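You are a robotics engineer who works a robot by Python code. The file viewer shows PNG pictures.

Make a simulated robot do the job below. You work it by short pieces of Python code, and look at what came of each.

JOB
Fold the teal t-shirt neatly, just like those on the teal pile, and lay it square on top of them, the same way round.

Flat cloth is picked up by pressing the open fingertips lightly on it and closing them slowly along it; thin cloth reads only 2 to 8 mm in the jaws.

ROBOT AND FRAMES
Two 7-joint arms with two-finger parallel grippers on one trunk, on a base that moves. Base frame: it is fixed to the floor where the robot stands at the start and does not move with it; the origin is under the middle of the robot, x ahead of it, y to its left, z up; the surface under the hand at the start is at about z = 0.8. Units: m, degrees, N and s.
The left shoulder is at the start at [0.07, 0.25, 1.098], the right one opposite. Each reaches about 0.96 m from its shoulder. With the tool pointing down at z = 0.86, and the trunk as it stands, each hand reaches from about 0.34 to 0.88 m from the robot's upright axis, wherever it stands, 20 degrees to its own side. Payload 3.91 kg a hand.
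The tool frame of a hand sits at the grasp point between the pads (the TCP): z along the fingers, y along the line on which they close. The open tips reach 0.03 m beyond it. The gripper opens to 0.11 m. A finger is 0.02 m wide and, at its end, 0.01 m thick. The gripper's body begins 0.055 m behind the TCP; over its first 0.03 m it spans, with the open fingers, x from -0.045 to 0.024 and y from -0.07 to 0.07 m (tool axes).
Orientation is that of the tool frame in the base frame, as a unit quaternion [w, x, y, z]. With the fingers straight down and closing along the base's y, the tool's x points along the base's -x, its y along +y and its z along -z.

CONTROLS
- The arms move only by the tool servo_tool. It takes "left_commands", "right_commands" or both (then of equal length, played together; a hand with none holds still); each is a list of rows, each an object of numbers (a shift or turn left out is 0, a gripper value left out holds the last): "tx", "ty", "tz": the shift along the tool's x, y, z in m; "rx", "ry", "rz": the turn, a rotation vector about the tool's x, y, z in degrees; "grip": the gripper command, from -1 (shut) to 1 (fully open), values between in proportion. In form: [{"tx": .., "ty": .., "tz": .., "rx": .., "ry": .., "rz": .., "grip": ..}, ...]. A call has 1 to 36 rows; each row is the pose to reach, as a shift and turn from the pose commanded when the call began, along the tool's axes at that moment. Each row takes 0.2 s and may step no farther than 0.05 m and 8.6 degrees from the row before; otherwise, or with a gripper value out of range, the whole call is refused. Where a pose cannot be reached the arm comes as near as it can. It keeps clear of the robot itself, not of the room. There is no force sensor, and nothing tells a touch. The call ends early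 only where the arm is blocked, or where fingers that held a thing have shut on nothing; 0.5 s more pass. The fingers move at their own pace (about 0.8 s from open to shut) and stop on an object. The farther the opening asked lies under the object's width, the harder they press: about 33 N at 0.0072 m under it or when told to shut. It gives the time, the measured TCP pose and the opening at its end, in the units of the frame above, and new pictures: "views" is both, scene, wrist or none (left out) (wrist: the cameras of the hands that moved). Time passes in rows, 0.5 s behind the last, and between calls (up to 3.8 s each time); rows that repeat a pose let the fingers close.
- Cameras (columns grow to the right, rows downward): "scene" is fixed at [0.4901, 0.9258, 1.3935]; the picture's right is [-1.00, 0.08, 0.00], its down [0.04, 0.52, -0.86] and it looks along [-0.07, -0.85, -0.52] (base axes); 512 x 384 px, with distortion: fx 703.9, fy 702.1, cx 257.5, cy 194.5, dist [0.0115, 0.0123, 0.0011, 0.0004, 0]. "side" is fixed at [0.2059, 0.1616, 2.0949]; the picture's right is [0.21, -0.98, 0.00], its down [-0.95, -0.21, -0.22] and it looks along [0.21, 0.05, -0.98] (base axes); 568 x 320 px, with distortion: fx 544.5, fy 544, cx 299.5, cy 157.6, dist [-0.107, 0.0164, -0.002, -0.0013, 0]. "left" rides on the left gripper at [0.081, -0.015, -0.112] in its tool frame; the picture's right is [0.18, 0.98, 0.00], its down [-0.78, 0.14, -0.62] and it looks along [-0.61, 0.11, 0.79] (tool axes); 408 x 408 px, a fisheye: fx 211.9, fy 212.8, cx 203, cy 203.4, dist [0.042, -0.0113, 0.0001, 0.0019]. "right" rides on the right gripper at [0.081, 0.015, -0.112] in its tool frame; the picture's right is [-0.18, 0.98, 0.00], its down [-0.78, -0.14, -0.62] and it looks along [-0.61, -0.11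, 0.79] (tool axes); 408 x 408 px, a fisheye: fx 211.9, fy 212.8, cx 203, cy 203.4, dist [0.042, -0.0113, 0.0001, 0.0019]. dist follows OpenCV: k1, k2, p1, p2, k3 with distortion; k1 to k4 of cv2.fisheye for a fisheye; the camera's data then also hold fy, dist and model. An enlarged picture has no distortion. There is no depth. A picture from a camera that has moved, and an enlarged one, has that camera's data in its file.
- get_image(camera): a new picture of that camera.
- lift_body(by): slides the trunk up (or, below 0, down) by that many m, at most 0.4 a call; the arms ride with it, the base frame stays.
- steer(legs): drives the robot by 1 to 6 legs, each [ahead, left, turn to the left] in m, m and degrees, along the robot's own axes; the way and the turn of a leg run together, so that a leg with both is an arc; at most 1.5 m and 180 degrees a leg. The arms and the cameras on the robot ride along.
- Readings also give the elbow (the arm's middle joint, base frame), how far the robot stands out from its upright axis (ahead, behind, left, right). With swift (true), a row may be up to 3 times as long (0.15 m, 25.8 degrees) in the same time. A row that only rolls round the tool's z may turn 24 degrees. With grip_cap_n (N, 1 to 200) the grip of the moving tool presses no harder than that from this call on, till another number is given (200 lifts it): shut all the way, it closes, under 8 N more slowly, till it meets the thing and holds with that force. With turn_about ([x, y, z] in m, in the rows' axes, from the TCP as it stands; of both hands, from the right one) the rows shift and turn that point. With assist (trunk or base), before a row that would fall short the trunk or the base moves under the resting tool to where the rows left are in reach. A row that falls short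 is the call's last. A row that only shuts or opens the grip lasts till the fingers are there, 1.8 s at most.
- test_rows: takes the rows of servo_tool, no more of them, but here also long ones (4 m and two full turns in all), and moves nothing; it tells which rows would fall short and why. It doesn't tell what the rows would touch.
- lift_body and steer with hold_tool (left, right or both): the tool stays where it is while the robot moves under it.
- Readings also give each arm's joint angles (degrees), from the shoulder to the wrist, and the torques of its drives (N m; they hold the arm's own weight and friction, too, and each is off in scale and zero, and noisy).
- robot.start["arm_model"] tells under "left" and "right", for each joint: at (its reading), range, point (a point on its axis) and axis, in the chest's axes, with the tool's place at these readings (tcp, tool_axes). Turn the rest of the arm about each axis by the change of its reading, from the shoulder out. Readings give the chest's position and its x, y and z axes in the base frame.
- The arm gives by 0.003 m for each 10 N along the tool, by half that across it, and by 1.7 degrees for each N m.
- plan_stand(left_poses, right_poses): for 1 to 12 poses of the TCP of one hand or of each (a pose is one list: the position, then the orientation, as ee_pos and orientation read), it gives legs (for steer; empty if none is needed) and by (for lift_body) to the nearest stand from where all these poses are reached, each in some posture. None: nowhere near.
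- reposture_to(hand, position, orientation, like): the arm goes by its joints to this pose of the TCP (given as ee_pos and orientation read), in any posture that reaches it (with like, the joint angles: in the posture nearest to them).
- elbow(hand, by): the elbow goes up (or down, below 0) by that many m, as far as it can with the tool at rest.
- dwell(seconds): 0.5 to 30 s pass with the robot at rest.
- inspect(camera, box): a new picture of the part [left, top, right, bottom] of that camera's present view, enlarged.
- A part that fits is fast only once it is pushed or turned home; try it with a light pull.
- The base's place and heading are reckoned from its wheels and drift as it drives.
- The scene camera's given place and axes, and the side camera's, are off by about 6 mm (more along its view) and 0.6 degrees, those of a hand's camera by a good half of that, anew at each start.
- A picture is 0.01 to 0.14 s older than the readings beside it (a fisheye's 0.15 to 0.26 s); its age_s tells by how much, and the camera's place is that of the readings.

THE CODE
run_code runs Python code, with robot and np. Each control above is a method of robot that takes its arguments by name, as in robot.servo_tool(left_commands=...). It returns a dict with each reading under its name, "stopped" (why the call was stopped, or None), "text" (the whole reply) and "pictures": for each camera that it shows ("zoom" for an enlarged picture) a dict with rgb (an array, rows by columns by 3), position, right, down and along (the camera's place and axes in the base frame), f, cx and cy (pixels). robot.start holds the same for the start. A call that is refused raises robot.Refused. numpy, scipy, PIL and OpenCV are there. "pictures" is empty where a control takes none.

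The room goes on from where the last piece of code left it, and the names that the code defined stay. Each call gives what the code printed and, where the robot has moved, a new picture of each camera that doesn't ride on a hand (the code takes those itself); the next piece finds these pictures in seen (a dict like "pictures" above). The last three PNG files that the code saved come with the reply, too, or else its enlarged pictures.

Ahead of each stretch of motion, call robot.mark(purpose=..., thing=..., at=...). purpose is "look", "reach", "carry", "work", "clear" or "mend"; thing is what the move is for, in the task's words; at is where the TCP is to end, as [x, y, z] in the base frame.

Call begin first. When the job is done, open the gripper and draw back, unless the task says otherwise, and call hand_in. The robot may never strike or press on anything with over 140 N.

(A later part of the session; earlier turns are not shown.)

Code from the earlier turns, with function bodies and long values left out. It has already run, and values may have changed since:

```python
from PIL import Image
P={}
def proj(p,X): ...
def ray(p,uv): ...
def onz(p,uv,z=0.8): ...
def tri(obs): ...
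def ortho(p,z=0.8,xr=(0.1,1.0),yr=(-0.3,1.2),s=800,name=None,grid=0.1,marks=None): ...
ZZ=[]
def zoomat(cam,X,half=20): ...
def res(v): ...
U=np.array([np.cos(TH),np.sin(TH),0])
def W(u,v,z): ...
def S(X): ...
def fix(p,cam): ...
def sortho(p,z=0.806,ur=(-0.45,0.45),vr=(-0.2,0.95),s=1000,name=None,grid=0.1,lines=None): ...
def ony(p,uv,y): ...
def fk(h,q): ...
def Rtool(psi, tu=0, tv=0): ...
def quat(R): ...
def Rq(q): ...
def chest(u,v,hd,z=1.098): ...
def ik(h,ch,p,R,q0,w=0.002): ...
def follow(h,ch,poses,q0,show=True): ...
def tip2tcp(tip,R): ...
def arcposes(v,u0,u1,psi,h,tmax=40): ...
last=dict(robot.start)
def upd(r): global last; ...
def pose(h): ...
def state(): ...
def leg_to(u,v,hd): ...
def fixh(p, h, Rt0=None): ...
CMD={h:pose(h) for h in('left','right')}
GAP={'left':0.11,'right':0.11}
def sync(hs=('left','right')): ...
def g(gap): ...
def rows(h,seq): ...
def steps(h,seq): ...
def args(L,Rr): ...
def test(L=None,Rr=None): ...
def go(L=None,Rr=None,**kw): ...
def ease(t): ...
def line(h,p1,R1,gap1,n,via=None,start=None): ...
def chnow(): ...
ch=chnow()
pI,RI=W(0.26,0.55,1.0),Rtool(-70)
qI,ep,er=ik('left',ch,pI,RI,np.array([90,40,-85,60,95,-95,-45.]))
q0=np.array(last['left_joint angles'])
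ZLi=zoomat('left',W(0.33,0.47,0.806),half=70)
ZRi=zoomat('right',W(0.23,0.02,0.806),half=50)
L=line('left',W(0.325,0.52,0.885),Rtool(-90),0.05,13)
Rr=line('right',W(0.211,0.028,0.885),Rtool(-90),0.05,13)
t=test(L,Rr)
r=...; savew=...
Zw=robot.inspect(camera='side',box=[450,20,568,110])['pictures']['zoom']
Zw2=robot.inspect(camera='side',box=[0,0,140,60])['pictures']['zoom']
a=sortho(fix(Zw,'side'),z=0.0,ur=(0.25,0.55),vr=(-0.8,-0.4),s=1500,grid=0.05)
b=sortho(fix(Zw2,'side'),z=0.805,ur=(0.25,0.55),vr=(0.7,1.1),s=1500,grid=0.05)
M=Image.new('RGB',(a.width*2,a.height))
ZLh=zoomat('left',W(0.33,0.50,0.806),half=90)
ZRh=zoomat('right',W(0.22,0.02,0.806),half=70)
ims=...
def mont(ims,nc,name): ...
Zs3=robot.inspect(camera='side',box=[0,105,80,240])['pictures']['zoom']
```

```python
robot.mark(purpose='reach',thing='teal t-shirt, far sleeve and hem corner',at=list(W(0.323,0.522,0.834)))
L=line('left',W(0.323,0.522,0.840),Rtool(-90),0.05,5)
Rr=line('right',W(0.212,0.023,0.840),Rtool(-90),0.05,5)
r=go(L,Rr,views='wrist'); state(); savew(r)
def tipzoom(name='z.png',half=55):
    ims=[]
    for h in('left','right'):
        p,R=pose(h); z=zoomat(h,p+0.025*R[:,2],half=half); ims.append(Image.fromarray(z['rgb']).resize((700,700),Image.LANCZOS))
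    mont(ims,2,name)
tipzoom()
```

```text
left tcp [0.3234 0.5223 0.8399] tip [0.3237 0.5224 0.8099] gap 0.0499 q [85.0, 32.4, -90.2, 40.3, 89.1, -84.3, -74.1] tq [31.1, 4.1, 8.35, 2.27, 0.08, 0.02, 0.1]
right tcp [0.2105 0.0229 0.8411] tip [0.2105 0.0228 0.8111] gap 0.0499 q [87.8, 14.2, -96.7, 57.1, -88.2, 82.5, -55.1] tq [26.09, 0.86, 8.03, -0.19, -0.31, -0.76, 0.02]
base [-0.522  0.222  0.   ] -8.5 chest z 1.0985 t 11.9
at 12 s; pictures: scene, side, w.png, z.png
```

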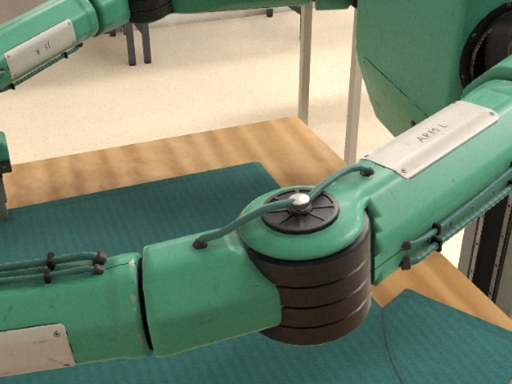

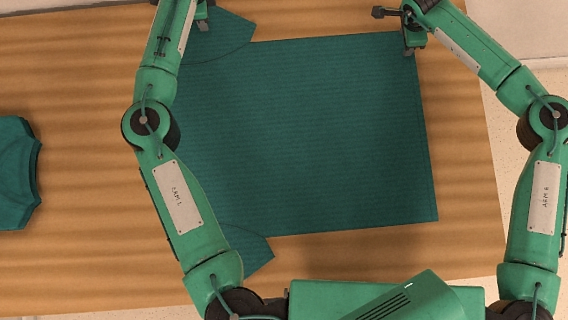

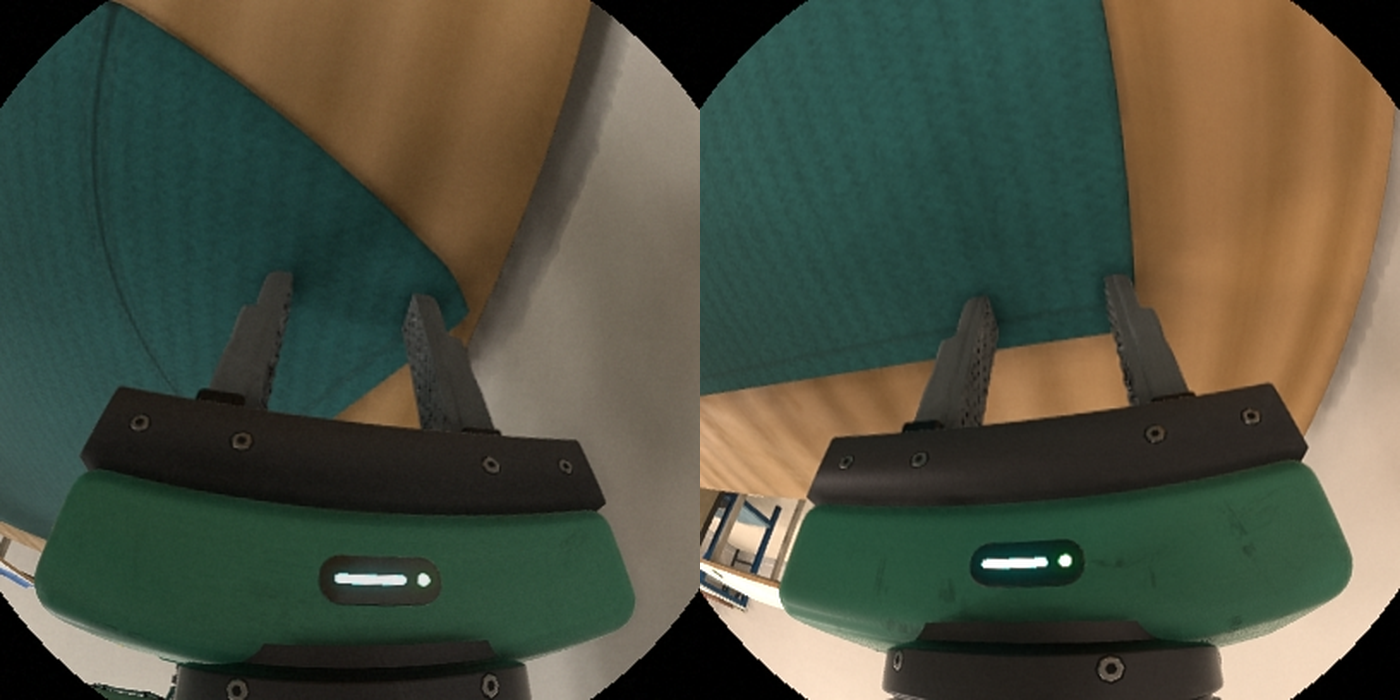

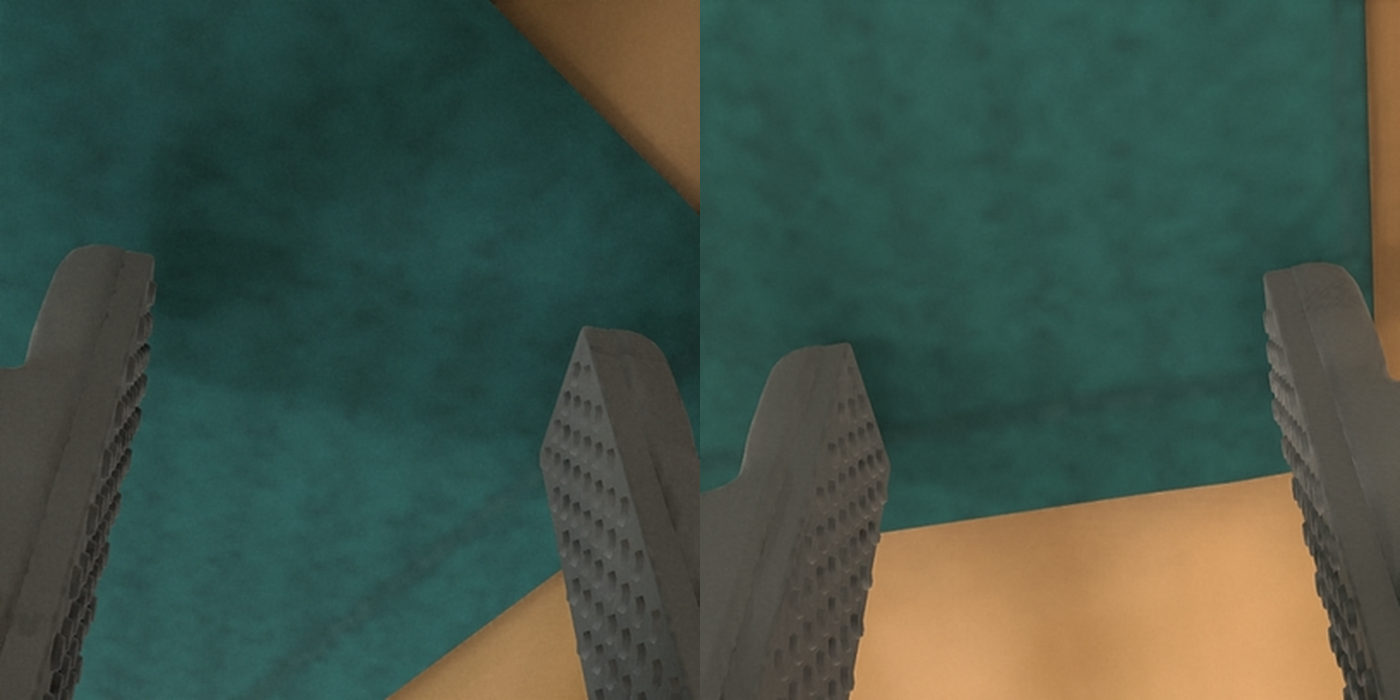

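```python
L=line('left',W(0.323,0.522,0.833),Rtool(-90),0.05,2)
Rr=line('right',W(0.212,0.023,0.833),Rtool(-90),0.05,2)
r=go(L,Rr); state(); tipzoom()
```

```text
left tcp [0.3232 0.5222 0.8332] tip [0.3234 0.5223 0.8032] gap 0.0499 q [84.3, 32.0, -90.1, 39.6, 88.9, -83.8, -74.4] tq [30.49, 4.4, 7.88, 3.0, -0.08, -0.02, 0.26]
right tcp [0.2104 0.0226 0.8367] tip [0.2104 0.0225 0.8067] gap 0.0499 q [87.4, 14.0, -96.8, 56.7, -88.4, 82.3, -55.3] tq [23.63, -0.78, 6.52, 0.07, -0.01, -0.83, -0.08]
base [-0.522  0.222  0.   ] -8.5 chest z 1.0986 t 12.7
at 13 s; pictures: scene, side, z.png
```

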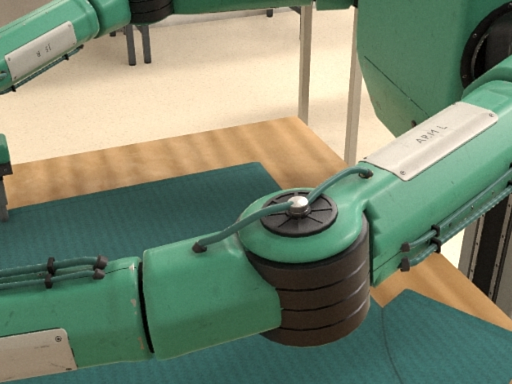

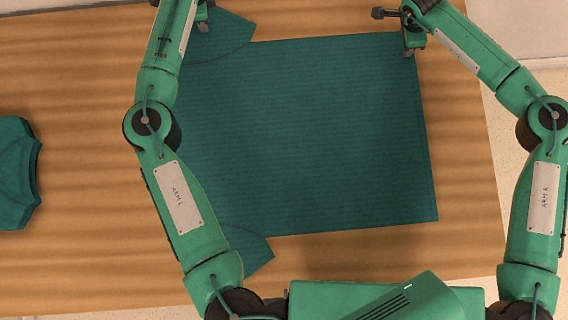

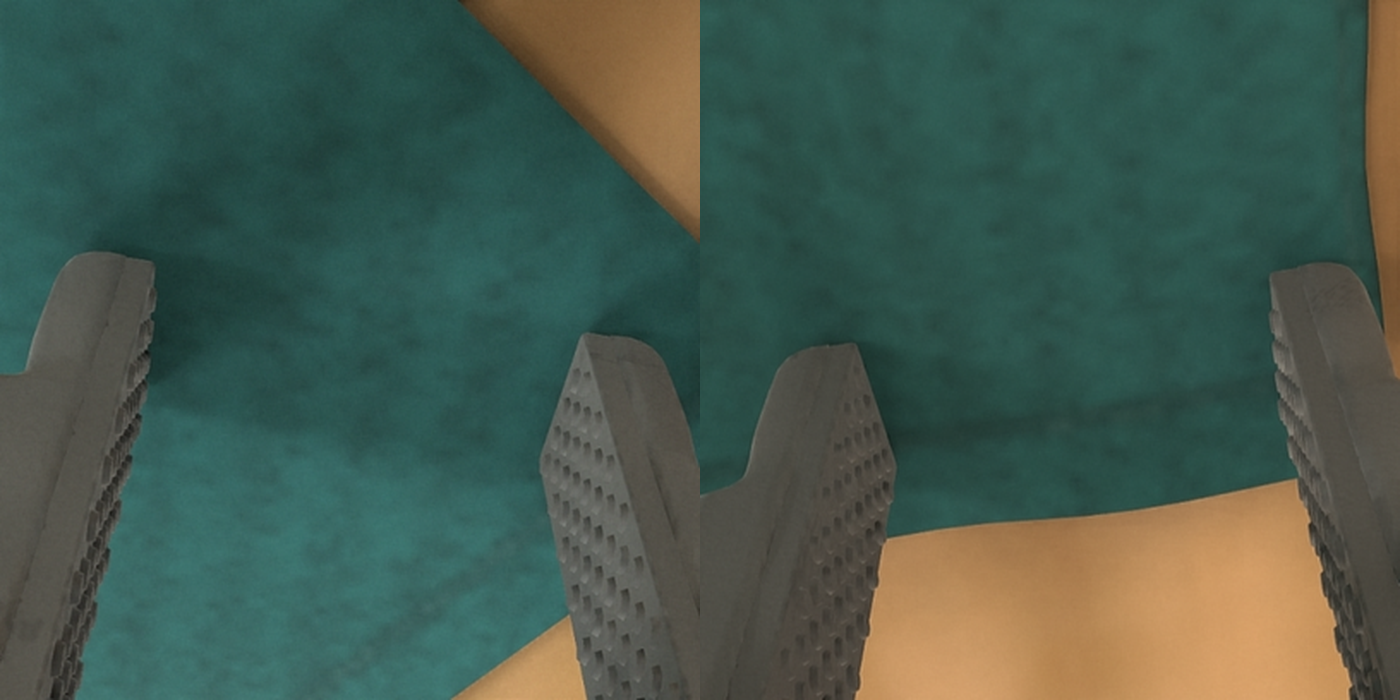

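```python
L=line('left',W(0.323,0.522,0.829),Rtool(-90),0.05,1)
r=go(L,None); state()
```

```text
left tcp [0.3236 0.5224 0.8312] tip [0.3237 0.5225 0.8012] gap 0.0502 q [84.1, 31.8, -90.0, 39.1, 88.9, -83.7, -74.7] tq [27.38, 3.83, 7.1, 2.07, -0.04, 0.23, 0.23]
right tcp [0.2103 0.0226 0.8368] tip [0.2103 0.0225 0.8068] gap 0.0499 q [87.4, 13.9, -96.8, 56.6, -88.3, 82.3, -55.3] tq [23.33, -0.58, 6.69, -0.39, -0.06, -0.7, -0.02]
base [-0.522  0.222  0.   ] -8.5 chest z 1.0986 t 13.3
at 13 s; pictures: scene, side
```

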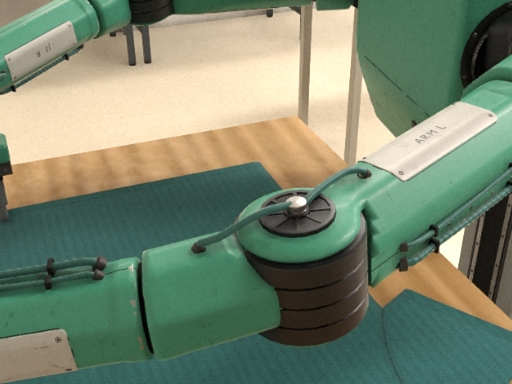

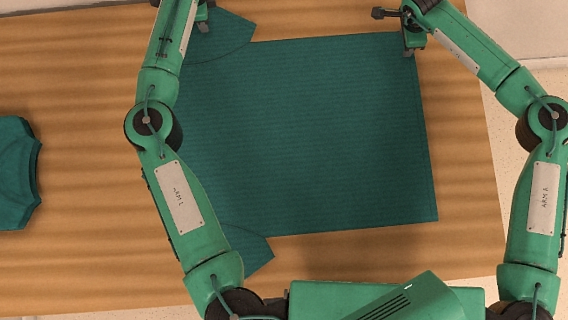

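```python
robot.mark(purpose='work',thing='teal t-shirt: pinch the far side',at=list(W(0.301,0.522,0.829)))
def pinch(h,d,n=9,frac=1.0,dz=0):
    p0,R0=CMD[h]; g0=GAP[h]; out=[]
    for i in range(1,n+1):
        t=i/n; gap=g0*(1-t); out.append((p0+d*frac*(g0-max(gap,0.006))/2+np.array([0,0,dz*t]),R0,gap))
    return out+[out[-1]]
r=go(pinch('left',-U),pinch('right',-U),views='wrist'); state(); savew(r); tipzoom(half=70)
```

```text
left tcp [0.3012 0.5222 0.8308] tip [0.3013 0.5222 0.8008] gap 0.0035 q [84.8, 36.9, -92.1, 49.4, 89.9, -82.7, -69.6] tq [26.69, 5.56, 6.49, 1.84, 0.05, -0.15, 0.29]
right tcp [0.189  0.0231 0.8369] tip [0.1891 0.0232 0.8069] gap 0.0052 q [87.6, 17.2, -96.9, 63.8, -88.9, 81.8, -51.6] tq [22.5, 0.54, 6.38, 0.13, -0.15, -0.3, 0.07]
base [-0.522  0.222  0.   ] -8.5 chest z 1.0984 t 20.6
at 21 s; pictures: scene, side, w.png, z.png
```

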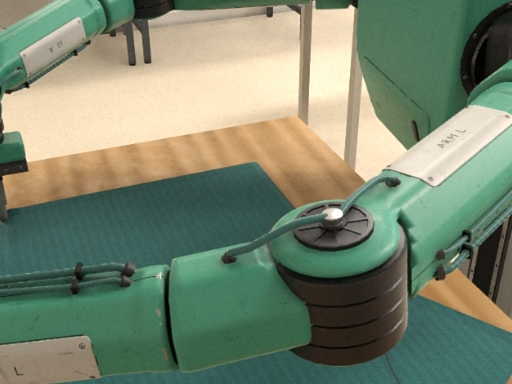

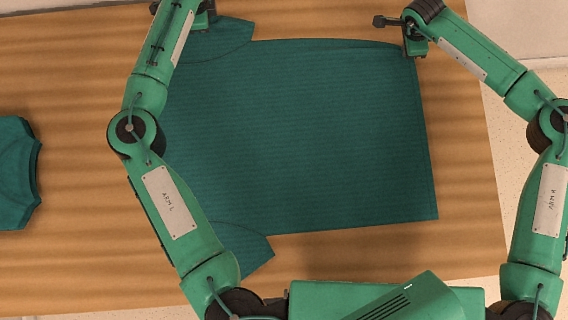

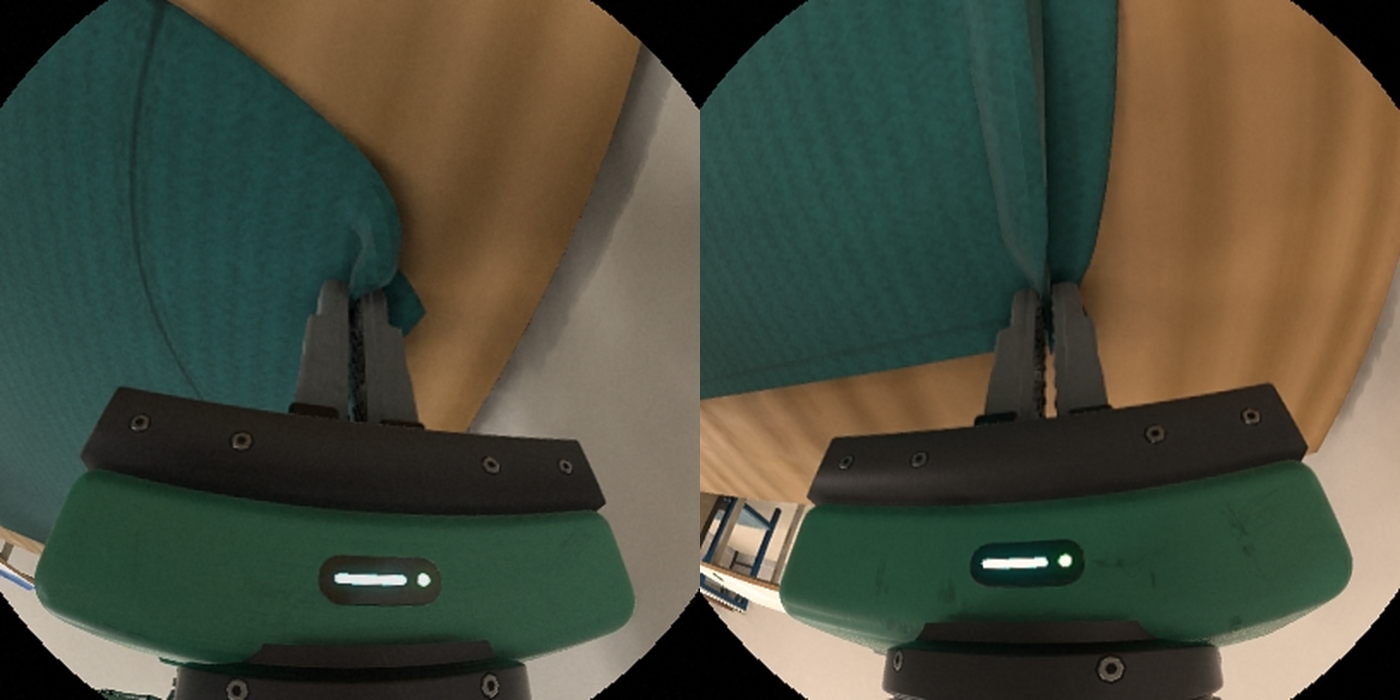

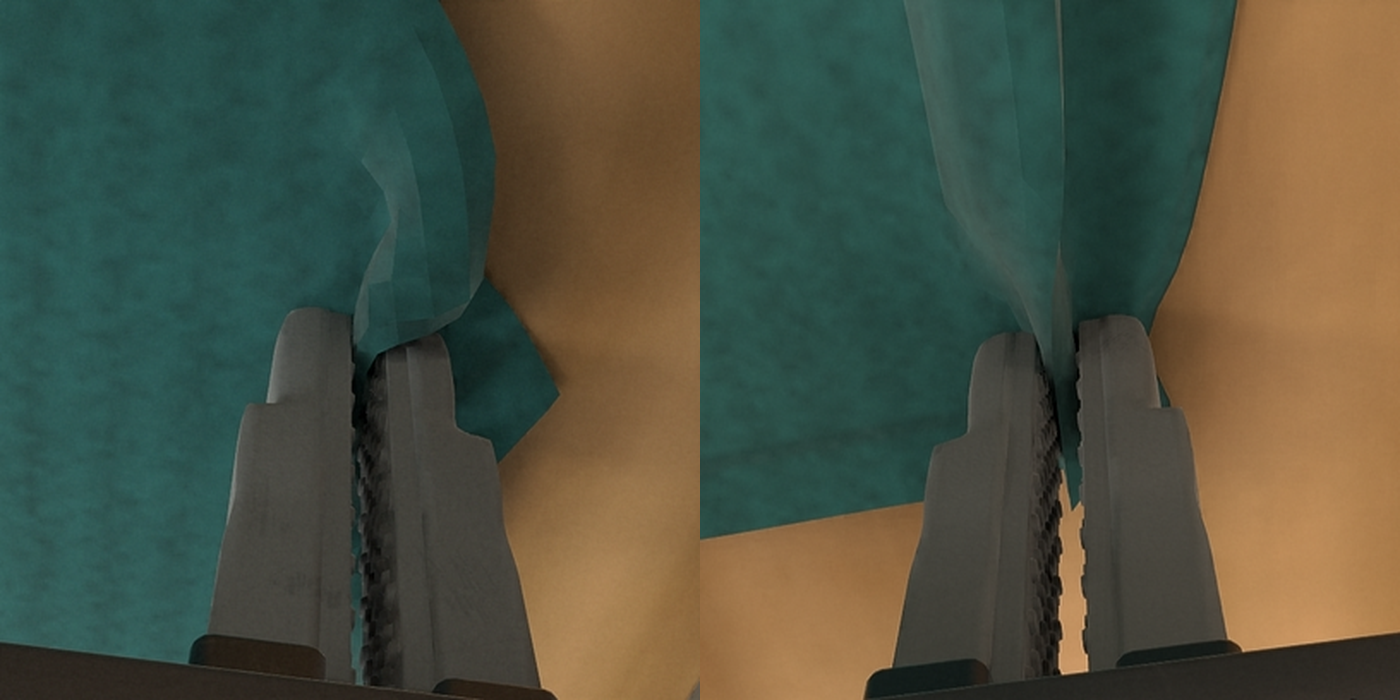

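```python
def arc(v,u0,u1,z0,z1,h,psi,t0,t1,ss,v1=None):
    out=[]
    for s_ in ss:
        R=Rtool(psi,t0+(t1-t0)*s_); u=(u0+u1)/2+(u0-u1)/2*np.cos(np.pi*s_); z=z0+(z1-z0)*s_+h*np.sin(np.pi*s_)
        out.append((tip2tcp(W(u,v if v1 is None else v+(v1-v)*s_,z),R),R,0.0))
    return out
ss=np.arange(1,19)/18
LA=arc(0.522,0.301,-0.004,0.801,0.818,0.128,-90,0,35,ss)
RA=arc(0.023,0.190,0.108,0.805,0.822,0.036,-90,0,38,ss)
test(LA,RA)
robot.mark(purpose='work',thing='teal t-shirt: fold the far side in',at=list(LA[-1][0]))
r=go(LA[:12],RA[:12],views='wrist'); state(); savew(r)
```

```text
steps (np.float64(0.028), np.float64(1.9)) (np.float64(0.009), np.float64(2.1))
every row is in reach
left tcp [0.0607 0.5227 0.9499] tip [0.0726 0.5227 0.9224] gap 0.0035 q [93.8, 75.2, -89.3, 123.3, 73.4, -80.1, -32.6] tq [16.24, 2.72, 11.07, 2.09, -0.41, 0.17, 0.17]
right tcp [0.1146 0.0228 0.8756] tip [0.1272 0.0229 0.8484] gap 0.0038 q [92.9, 32.8, -100.7, 101.1, -112.4, 68.7, -23.8] tq [22.83, -0.33, 9.96, -0.21, -0.69, -0.83, -0.02]
base [-0.522  0.222  0.   ] -8.5 chest z 1.0967 t 23.6
at 24 s; pictures: scene, side, w.png
```

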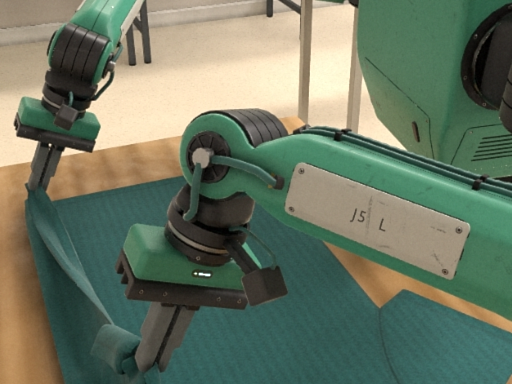

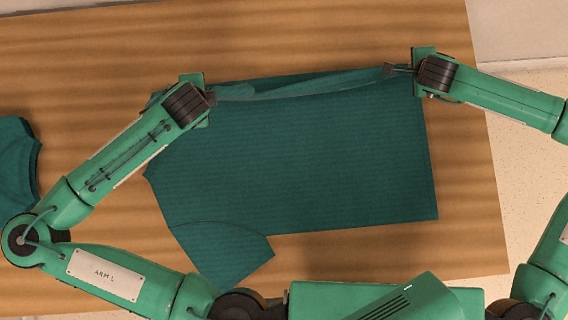

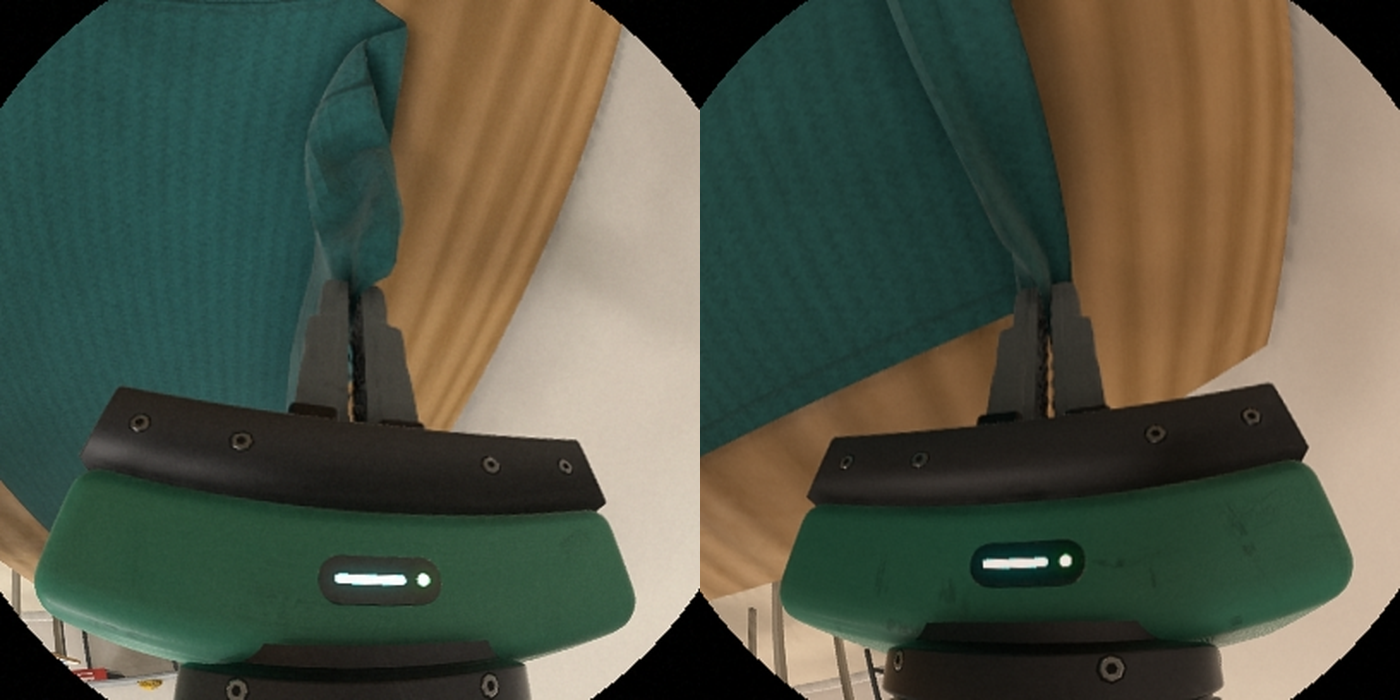

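```python
def top(name='o1.png',z=0.812,ur=(-0.4,0.3),vr=(-0.06,0.76),s=1400,lines=None,box=None):
    p=P['side']; c=proj(p,np.array([W(u,v,z) for u in ur for v in vr])); 
    b=box or [max(0,c[:,0].min()),max(0,c[:,1].min()),min(568,c[:,0].max()),min(320,c[:,1].max())]
    zz=robot.inspect(camera='side',box=[int(x) for x in b])['pictures']['zoom']
    return sortho(fix(zz,'side'),z=z,ur=ur,vr=vr,s=s,name=name,grid=0.05,lines=lines)
FL=[[(0.1415,-0.05),(0.1415,0.72)],[(-0.1415,-0.05),(-0.1415,0.72)]]
top(ur=(-0.1,0.3),lines=FL)
def scz(box,name='o2.png'):
    z=robot.inspect(camera='scene',box=box)['pictures']['zoom']; Image.fromarray(z['rgb']).resize((1024,768),Image.LANCZOS).save(name); return z
scz([0,150,250,384]);
```

```text
at 24 s; pictures: o1.png, o2.png
```

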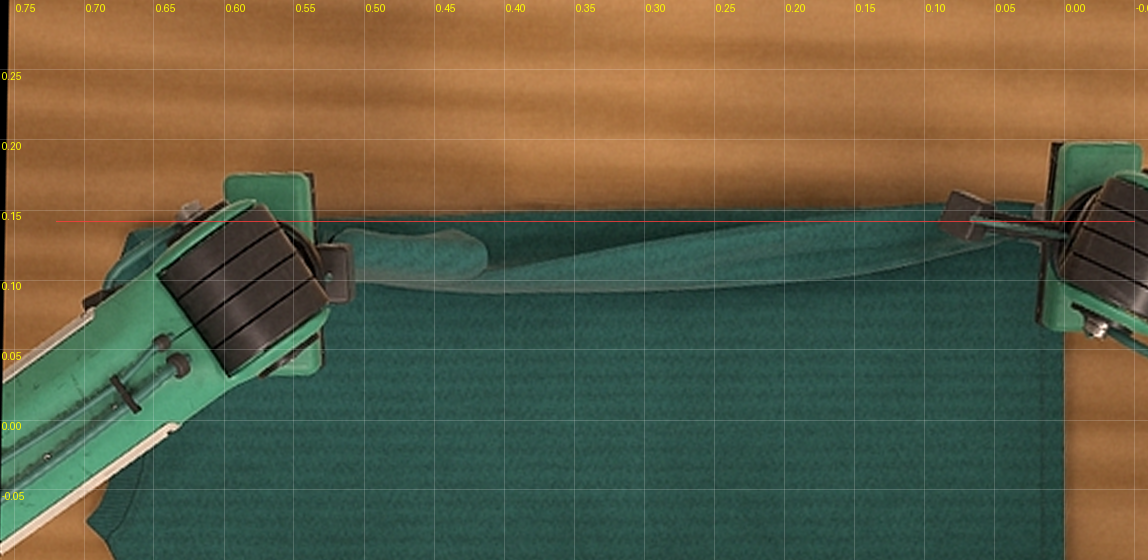

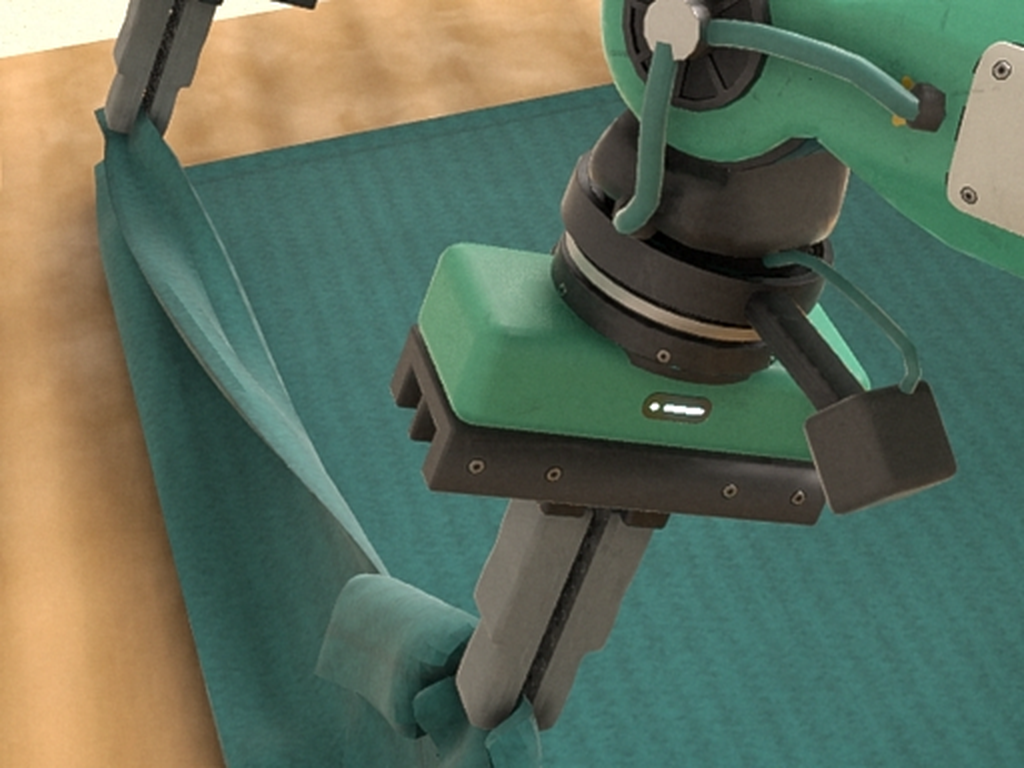

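```python
RA2=[(p-U*0.004*(i+1)/6,R,gp) for i,(p,R,gp) in enumerate(RA[12:])]
r=go(LA[12:],RA2,views='wrist'); state(); savew(r)
top(ur=(-0.15,0.25),lines=FL); scz([0,150,300,384]);
```

```text
left tcp [-0.0207  0.5238  0.8415] tip [-0.0036  0.5237  0.8169] gap 0.0035 q [82.4, 84.4, -102.9, 139.4, 38.9, -65.5, -14.0] tq [11.44, 5.53, 8.92, 4.59, -0.72, 0.07, 0.3]
right tcp [0.085  0.0223 0.8459] tip [0.1034 0.0223 0.8222] gap 0.0038 q [89.1, 36.4, -104.5, 111.9, -135.1, 66.0, -8.6] tq [20.57, -0.79, 9.48, 0.65, -0.96, -0.86, -0.07]
base [-0.522  0.222  0.   ] -8.5 chest z 1.0969 t 26.5
at 26 s; pictures: scene, side, w.png, o1.png, o2.png
```

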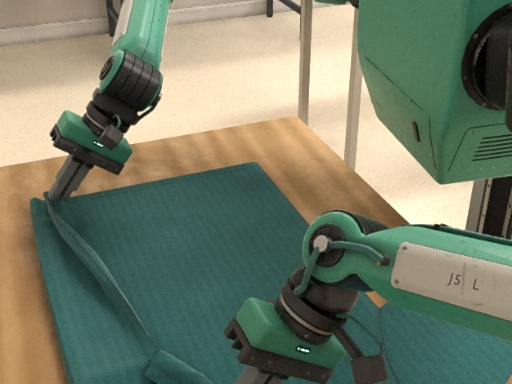

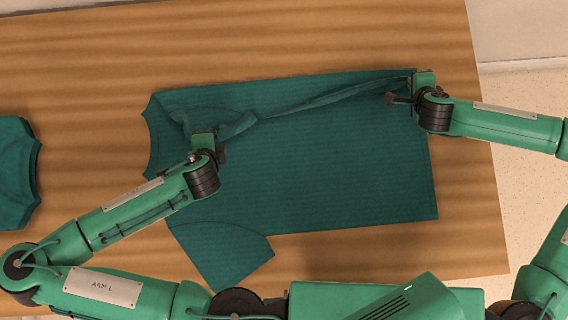

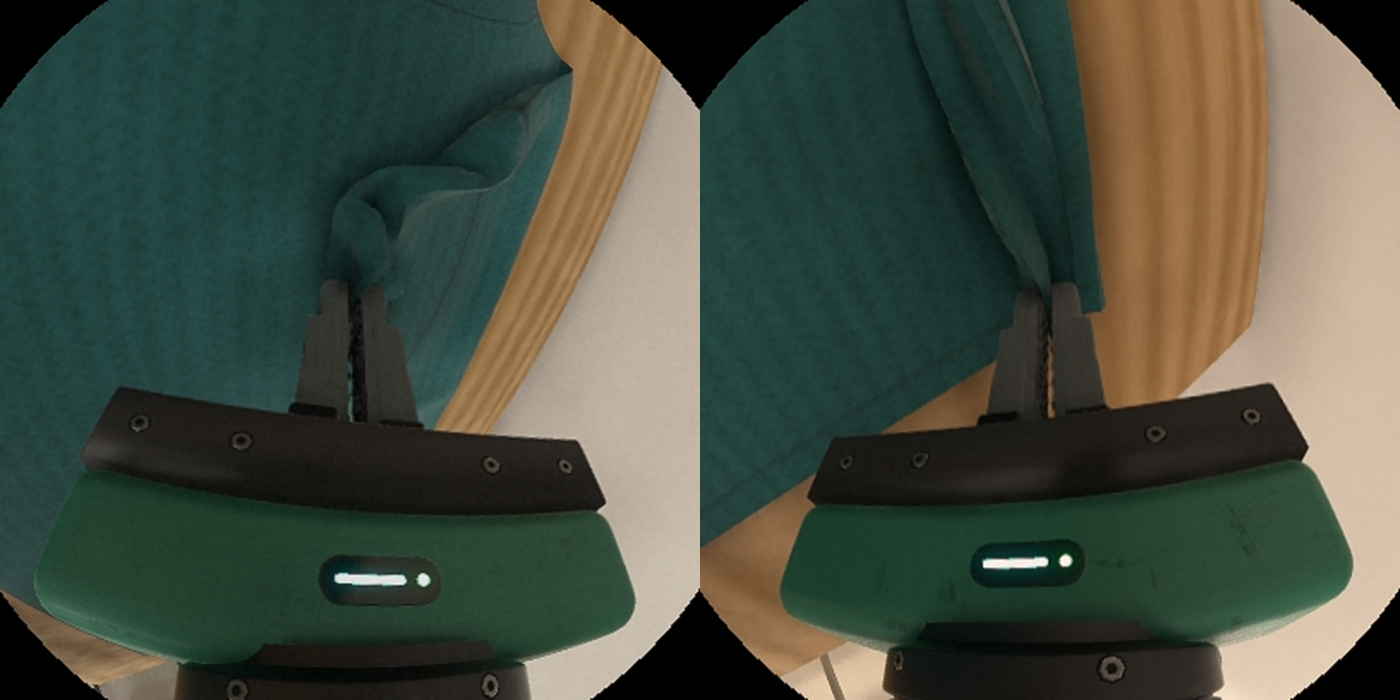

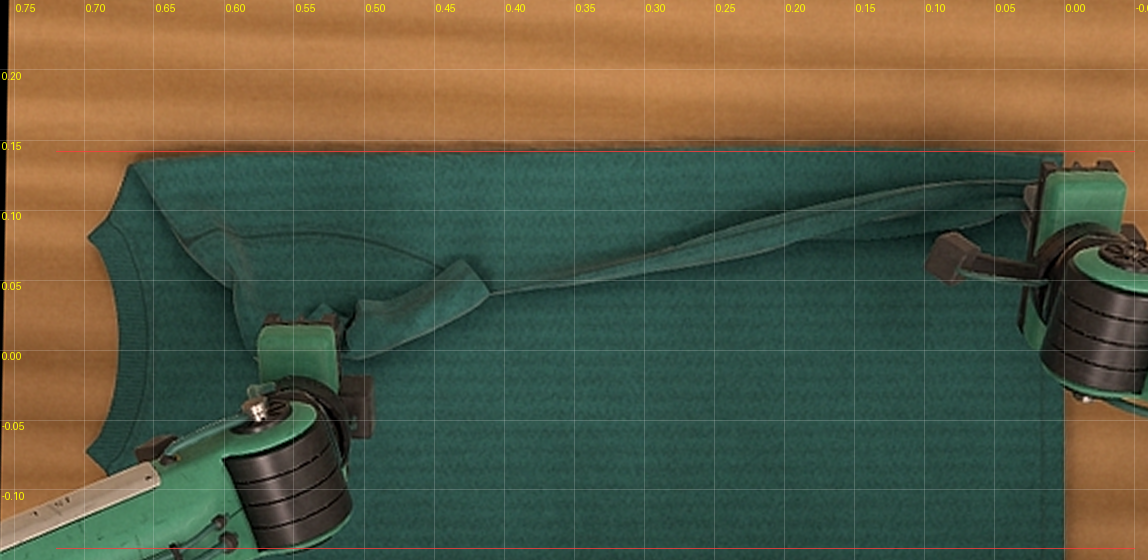

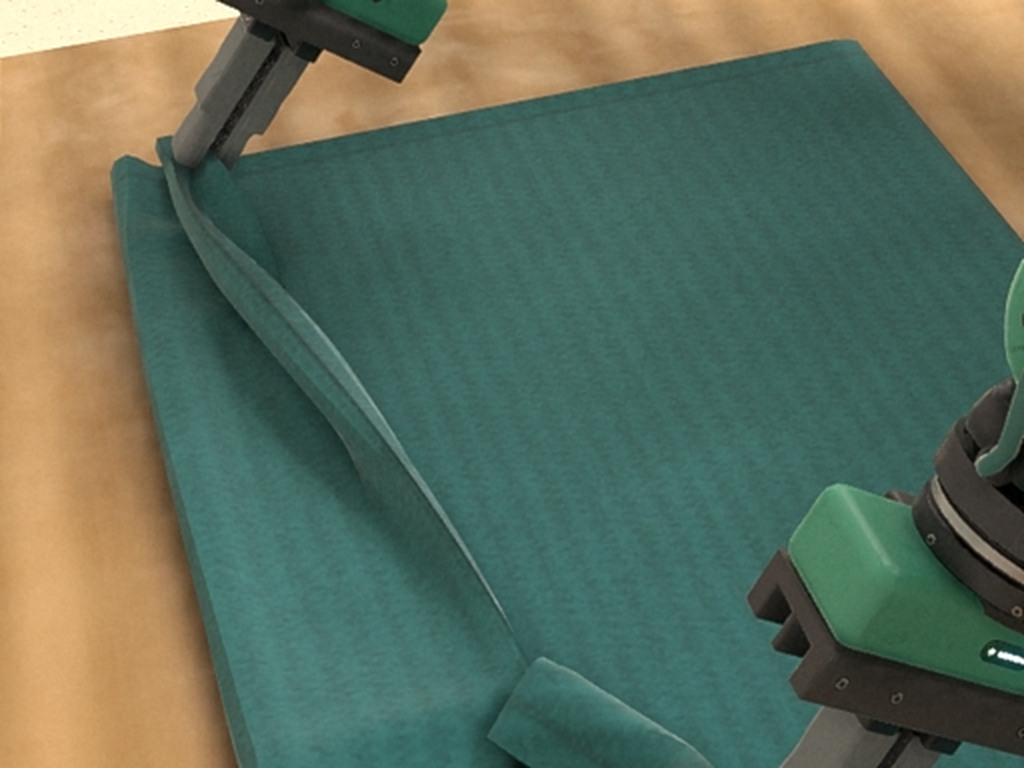

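```python
def sweep(h,psi,t0,dirn,dist,zlow,up=0.05):
    # dirn: -1 sweeps toward -u. The trailing finger's pad leads the pinched edge over.
    p0,R0=CMD[h]; tip=S(p0+0.03*R0[:,2]); out=[]
    fr=[0,0.06,0.18,0.34,0.52,0.72,0.9,1.0,1.05]; tl=[1,0.78,0.57,0.36,0.15,0,0,0,0]; gp=[0.014,0.016,0.021,0.03,0.04,0.05,0.05,0.05,0.05]
    zz=[0,0,0,0,0,0,0,0.3,1]
    for i in range(9):
        t=t0*tl[i]; R=Rtool(psi,t); c=np.cos(np.radians(t)); s_=np.sin(np.radians(abs(t)))
        zf=(tip[2]+0.005)*(1-min(1,i/4))+zlow*min(1,i/4)+up*zz[i]
        uf=tip[0]-dirn*0.004+dirn*dist*fr[i]
        out.append((tip2tcp(W(uf+dirn*gp[i]/2*c,tip[1],zf-gp[i]/2*s_),R),R,gp[i]))
    return out
L=sweep('left',-90,35,-1,0.105,0.814); Rr=sweep('right',-90,38,-1,0.085,0.817)
for s_ in (L,Rr): print([tuple(S(p+0.03*R[:,2]).round(3)[[0,2]]) for p,R,_ in s_])
t=test(L,Rr)
if 'short' not in t['text']:
    robot.mark(purpose='clear',thing='teal t-shirt: let go of the far side, smoothing its edge',at=list(L[-1][0]))
    r=go(L,Rr,views='wrist'); state(); savew(r); top(ur=(-0.2,0.2),lines=FL); scz([0,150,300,384])
```

```text
[(np.float64(-0.006), np.float64(0.819)), (np.float64(-0.013), np.float64(0.817)), (np.float64(-0.029), np.float64(0.815)), (np.float64(-0.05), np.float64(0.813)), (np.float64(-0.075), np.float64(0.812)), (np.float64(-0.101), np.float64(0.814)), (np.float64(-0.119), np.float64(0.814)), (np.float64(-0.13), np.float64(0.829)), (np.float64(-0.135), np.float64(0.864))]
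[(np.float64(0.102), np.float64(0.823)), (np.float64(0.096), np.float64(0.821)), (np.float64(0.083), np.float64(0.818)), (np.float64(0.065), np.float64(0.816)), (np.float64(0.044), np.float64(0.815)), (np.float64(0.022), np.float64(0.817)), (np.float64(0.006), np.float64(0.817)), (np.float64(-0.002), np.float64(0.832)), (np.float64(-0.006), np.float64(0.867))]
steps (np.float64(0.035), np.float64(7.7)) (np.float64(0.035), np.float64(8.4))
every row is in reach
left tcp [-0.1352  0.5234  0.8928] tip [-0.135   0.5235  0.8628] gap 0.0505 q [89.0, 87.1, -92.1, 143.2, 86.9, -88.1, -25.9] tq [9.73, 3.44, 8.3, 1.78, -0.12, -0.07, 0.05]
right tcp [-0.0076  0.0217  0.8974] tip [-0.0076  0.0216  0.8674] gap 0.0496 q [96.2, 36.1, -99.1, 109.4, -87.2, 83.2, -25.4] tq [19.66, -0.2, 9.37, -1.17, -0.16, -0.74, -0.12]
base [-0.522  0.222  0.   ] -8.5 chest z 1.0982 t 28.7
at 29 s; pictures: scene, side, w.png, o1.png, o2.png
```

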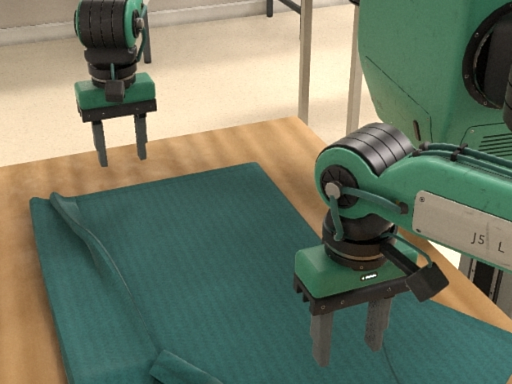

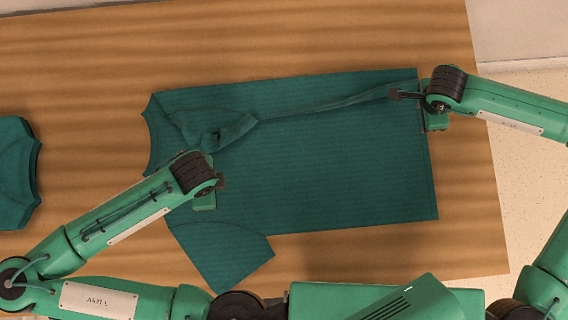

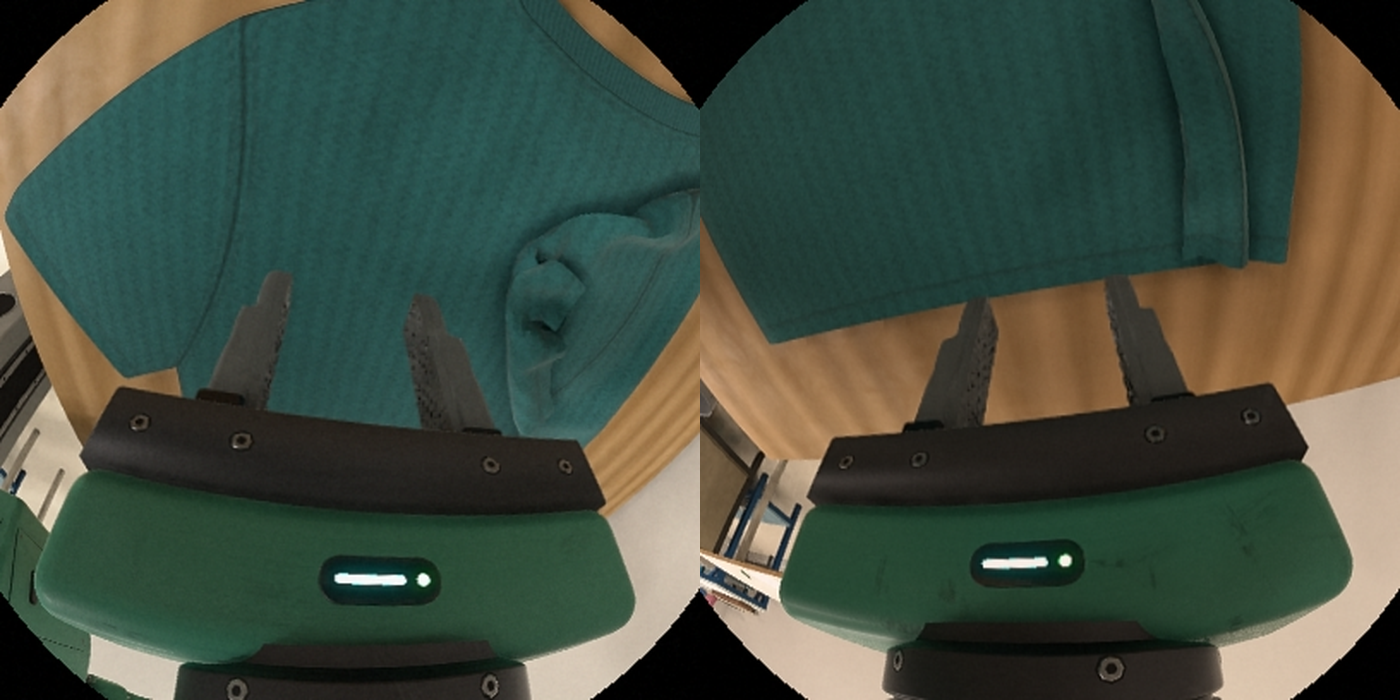

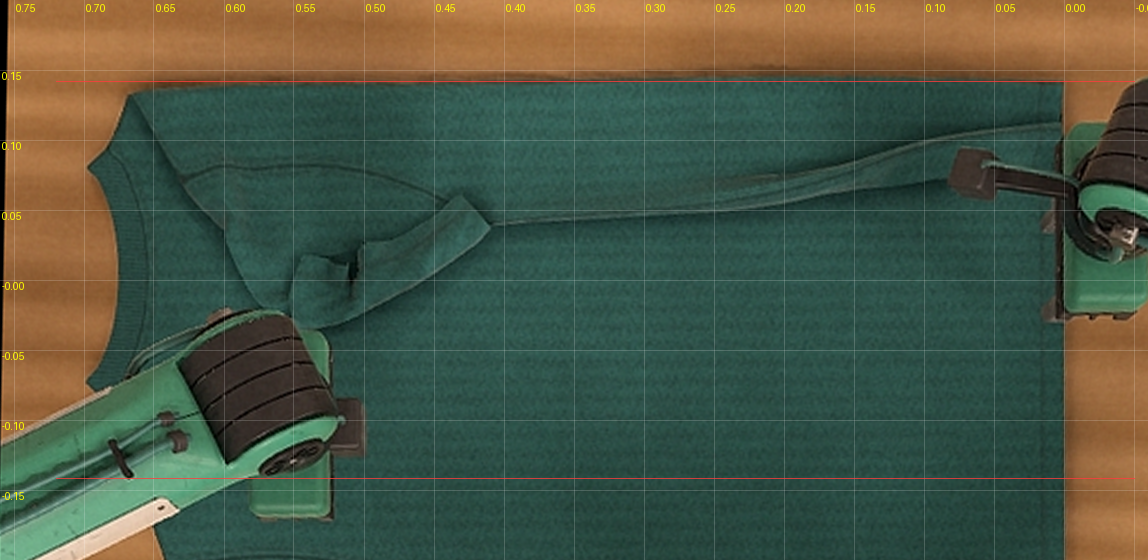

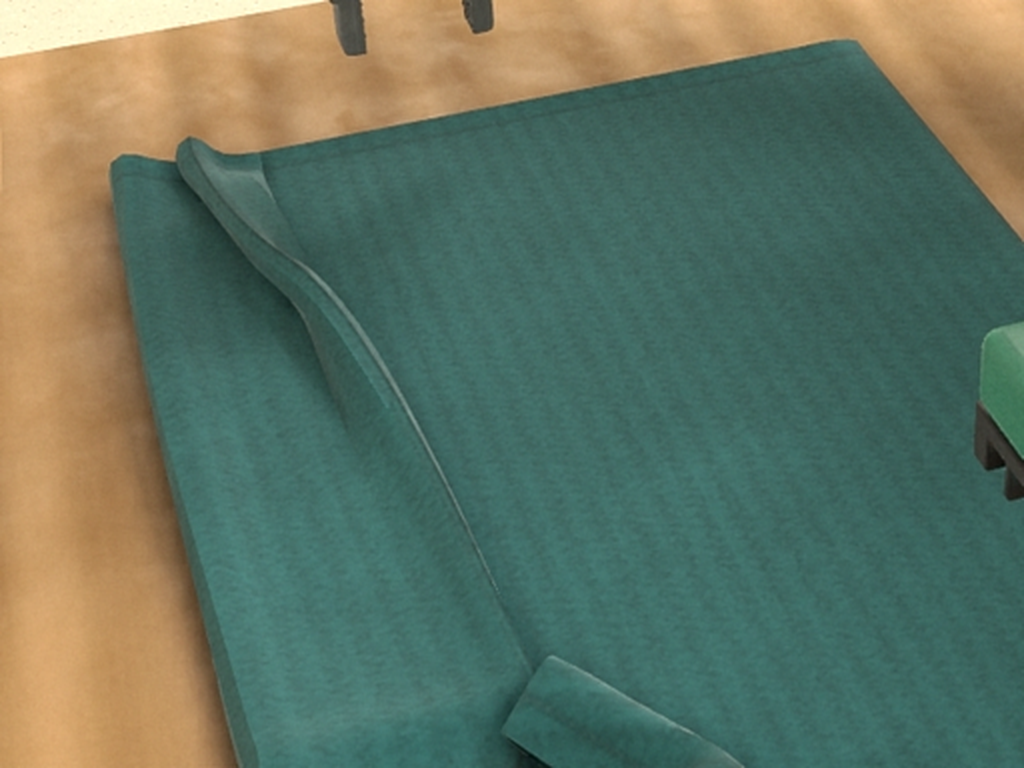

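```python
a=zoomat('left',W(0.0,0.52,0.812),half=55); b=zoomat('right',W(0.09,0.05,0.812),half=70)
mont([Image.fromarray(z['rgb']).resize((700,700),Image.LANCZOS) for z in(a,b)],2,'z.png')
mont([sortho(fixh(a,'left'),z=0.812,ur=(-0.08,0.12),vr=(0.40,0.64),s=2800,grid=0.02),sortho(fixh(b,'right'),z=0.814,ur=(0.0,0.2),vr=(-0.03,0.21),s=2800,grid=0.02)],2,'o1.png')
top('o2.png',ur=(-0.08,0.16),vr=(0.36,0.70),s=3000);
```

```text
at 29 s; pictures: z.png, o1.png, o2.png
```

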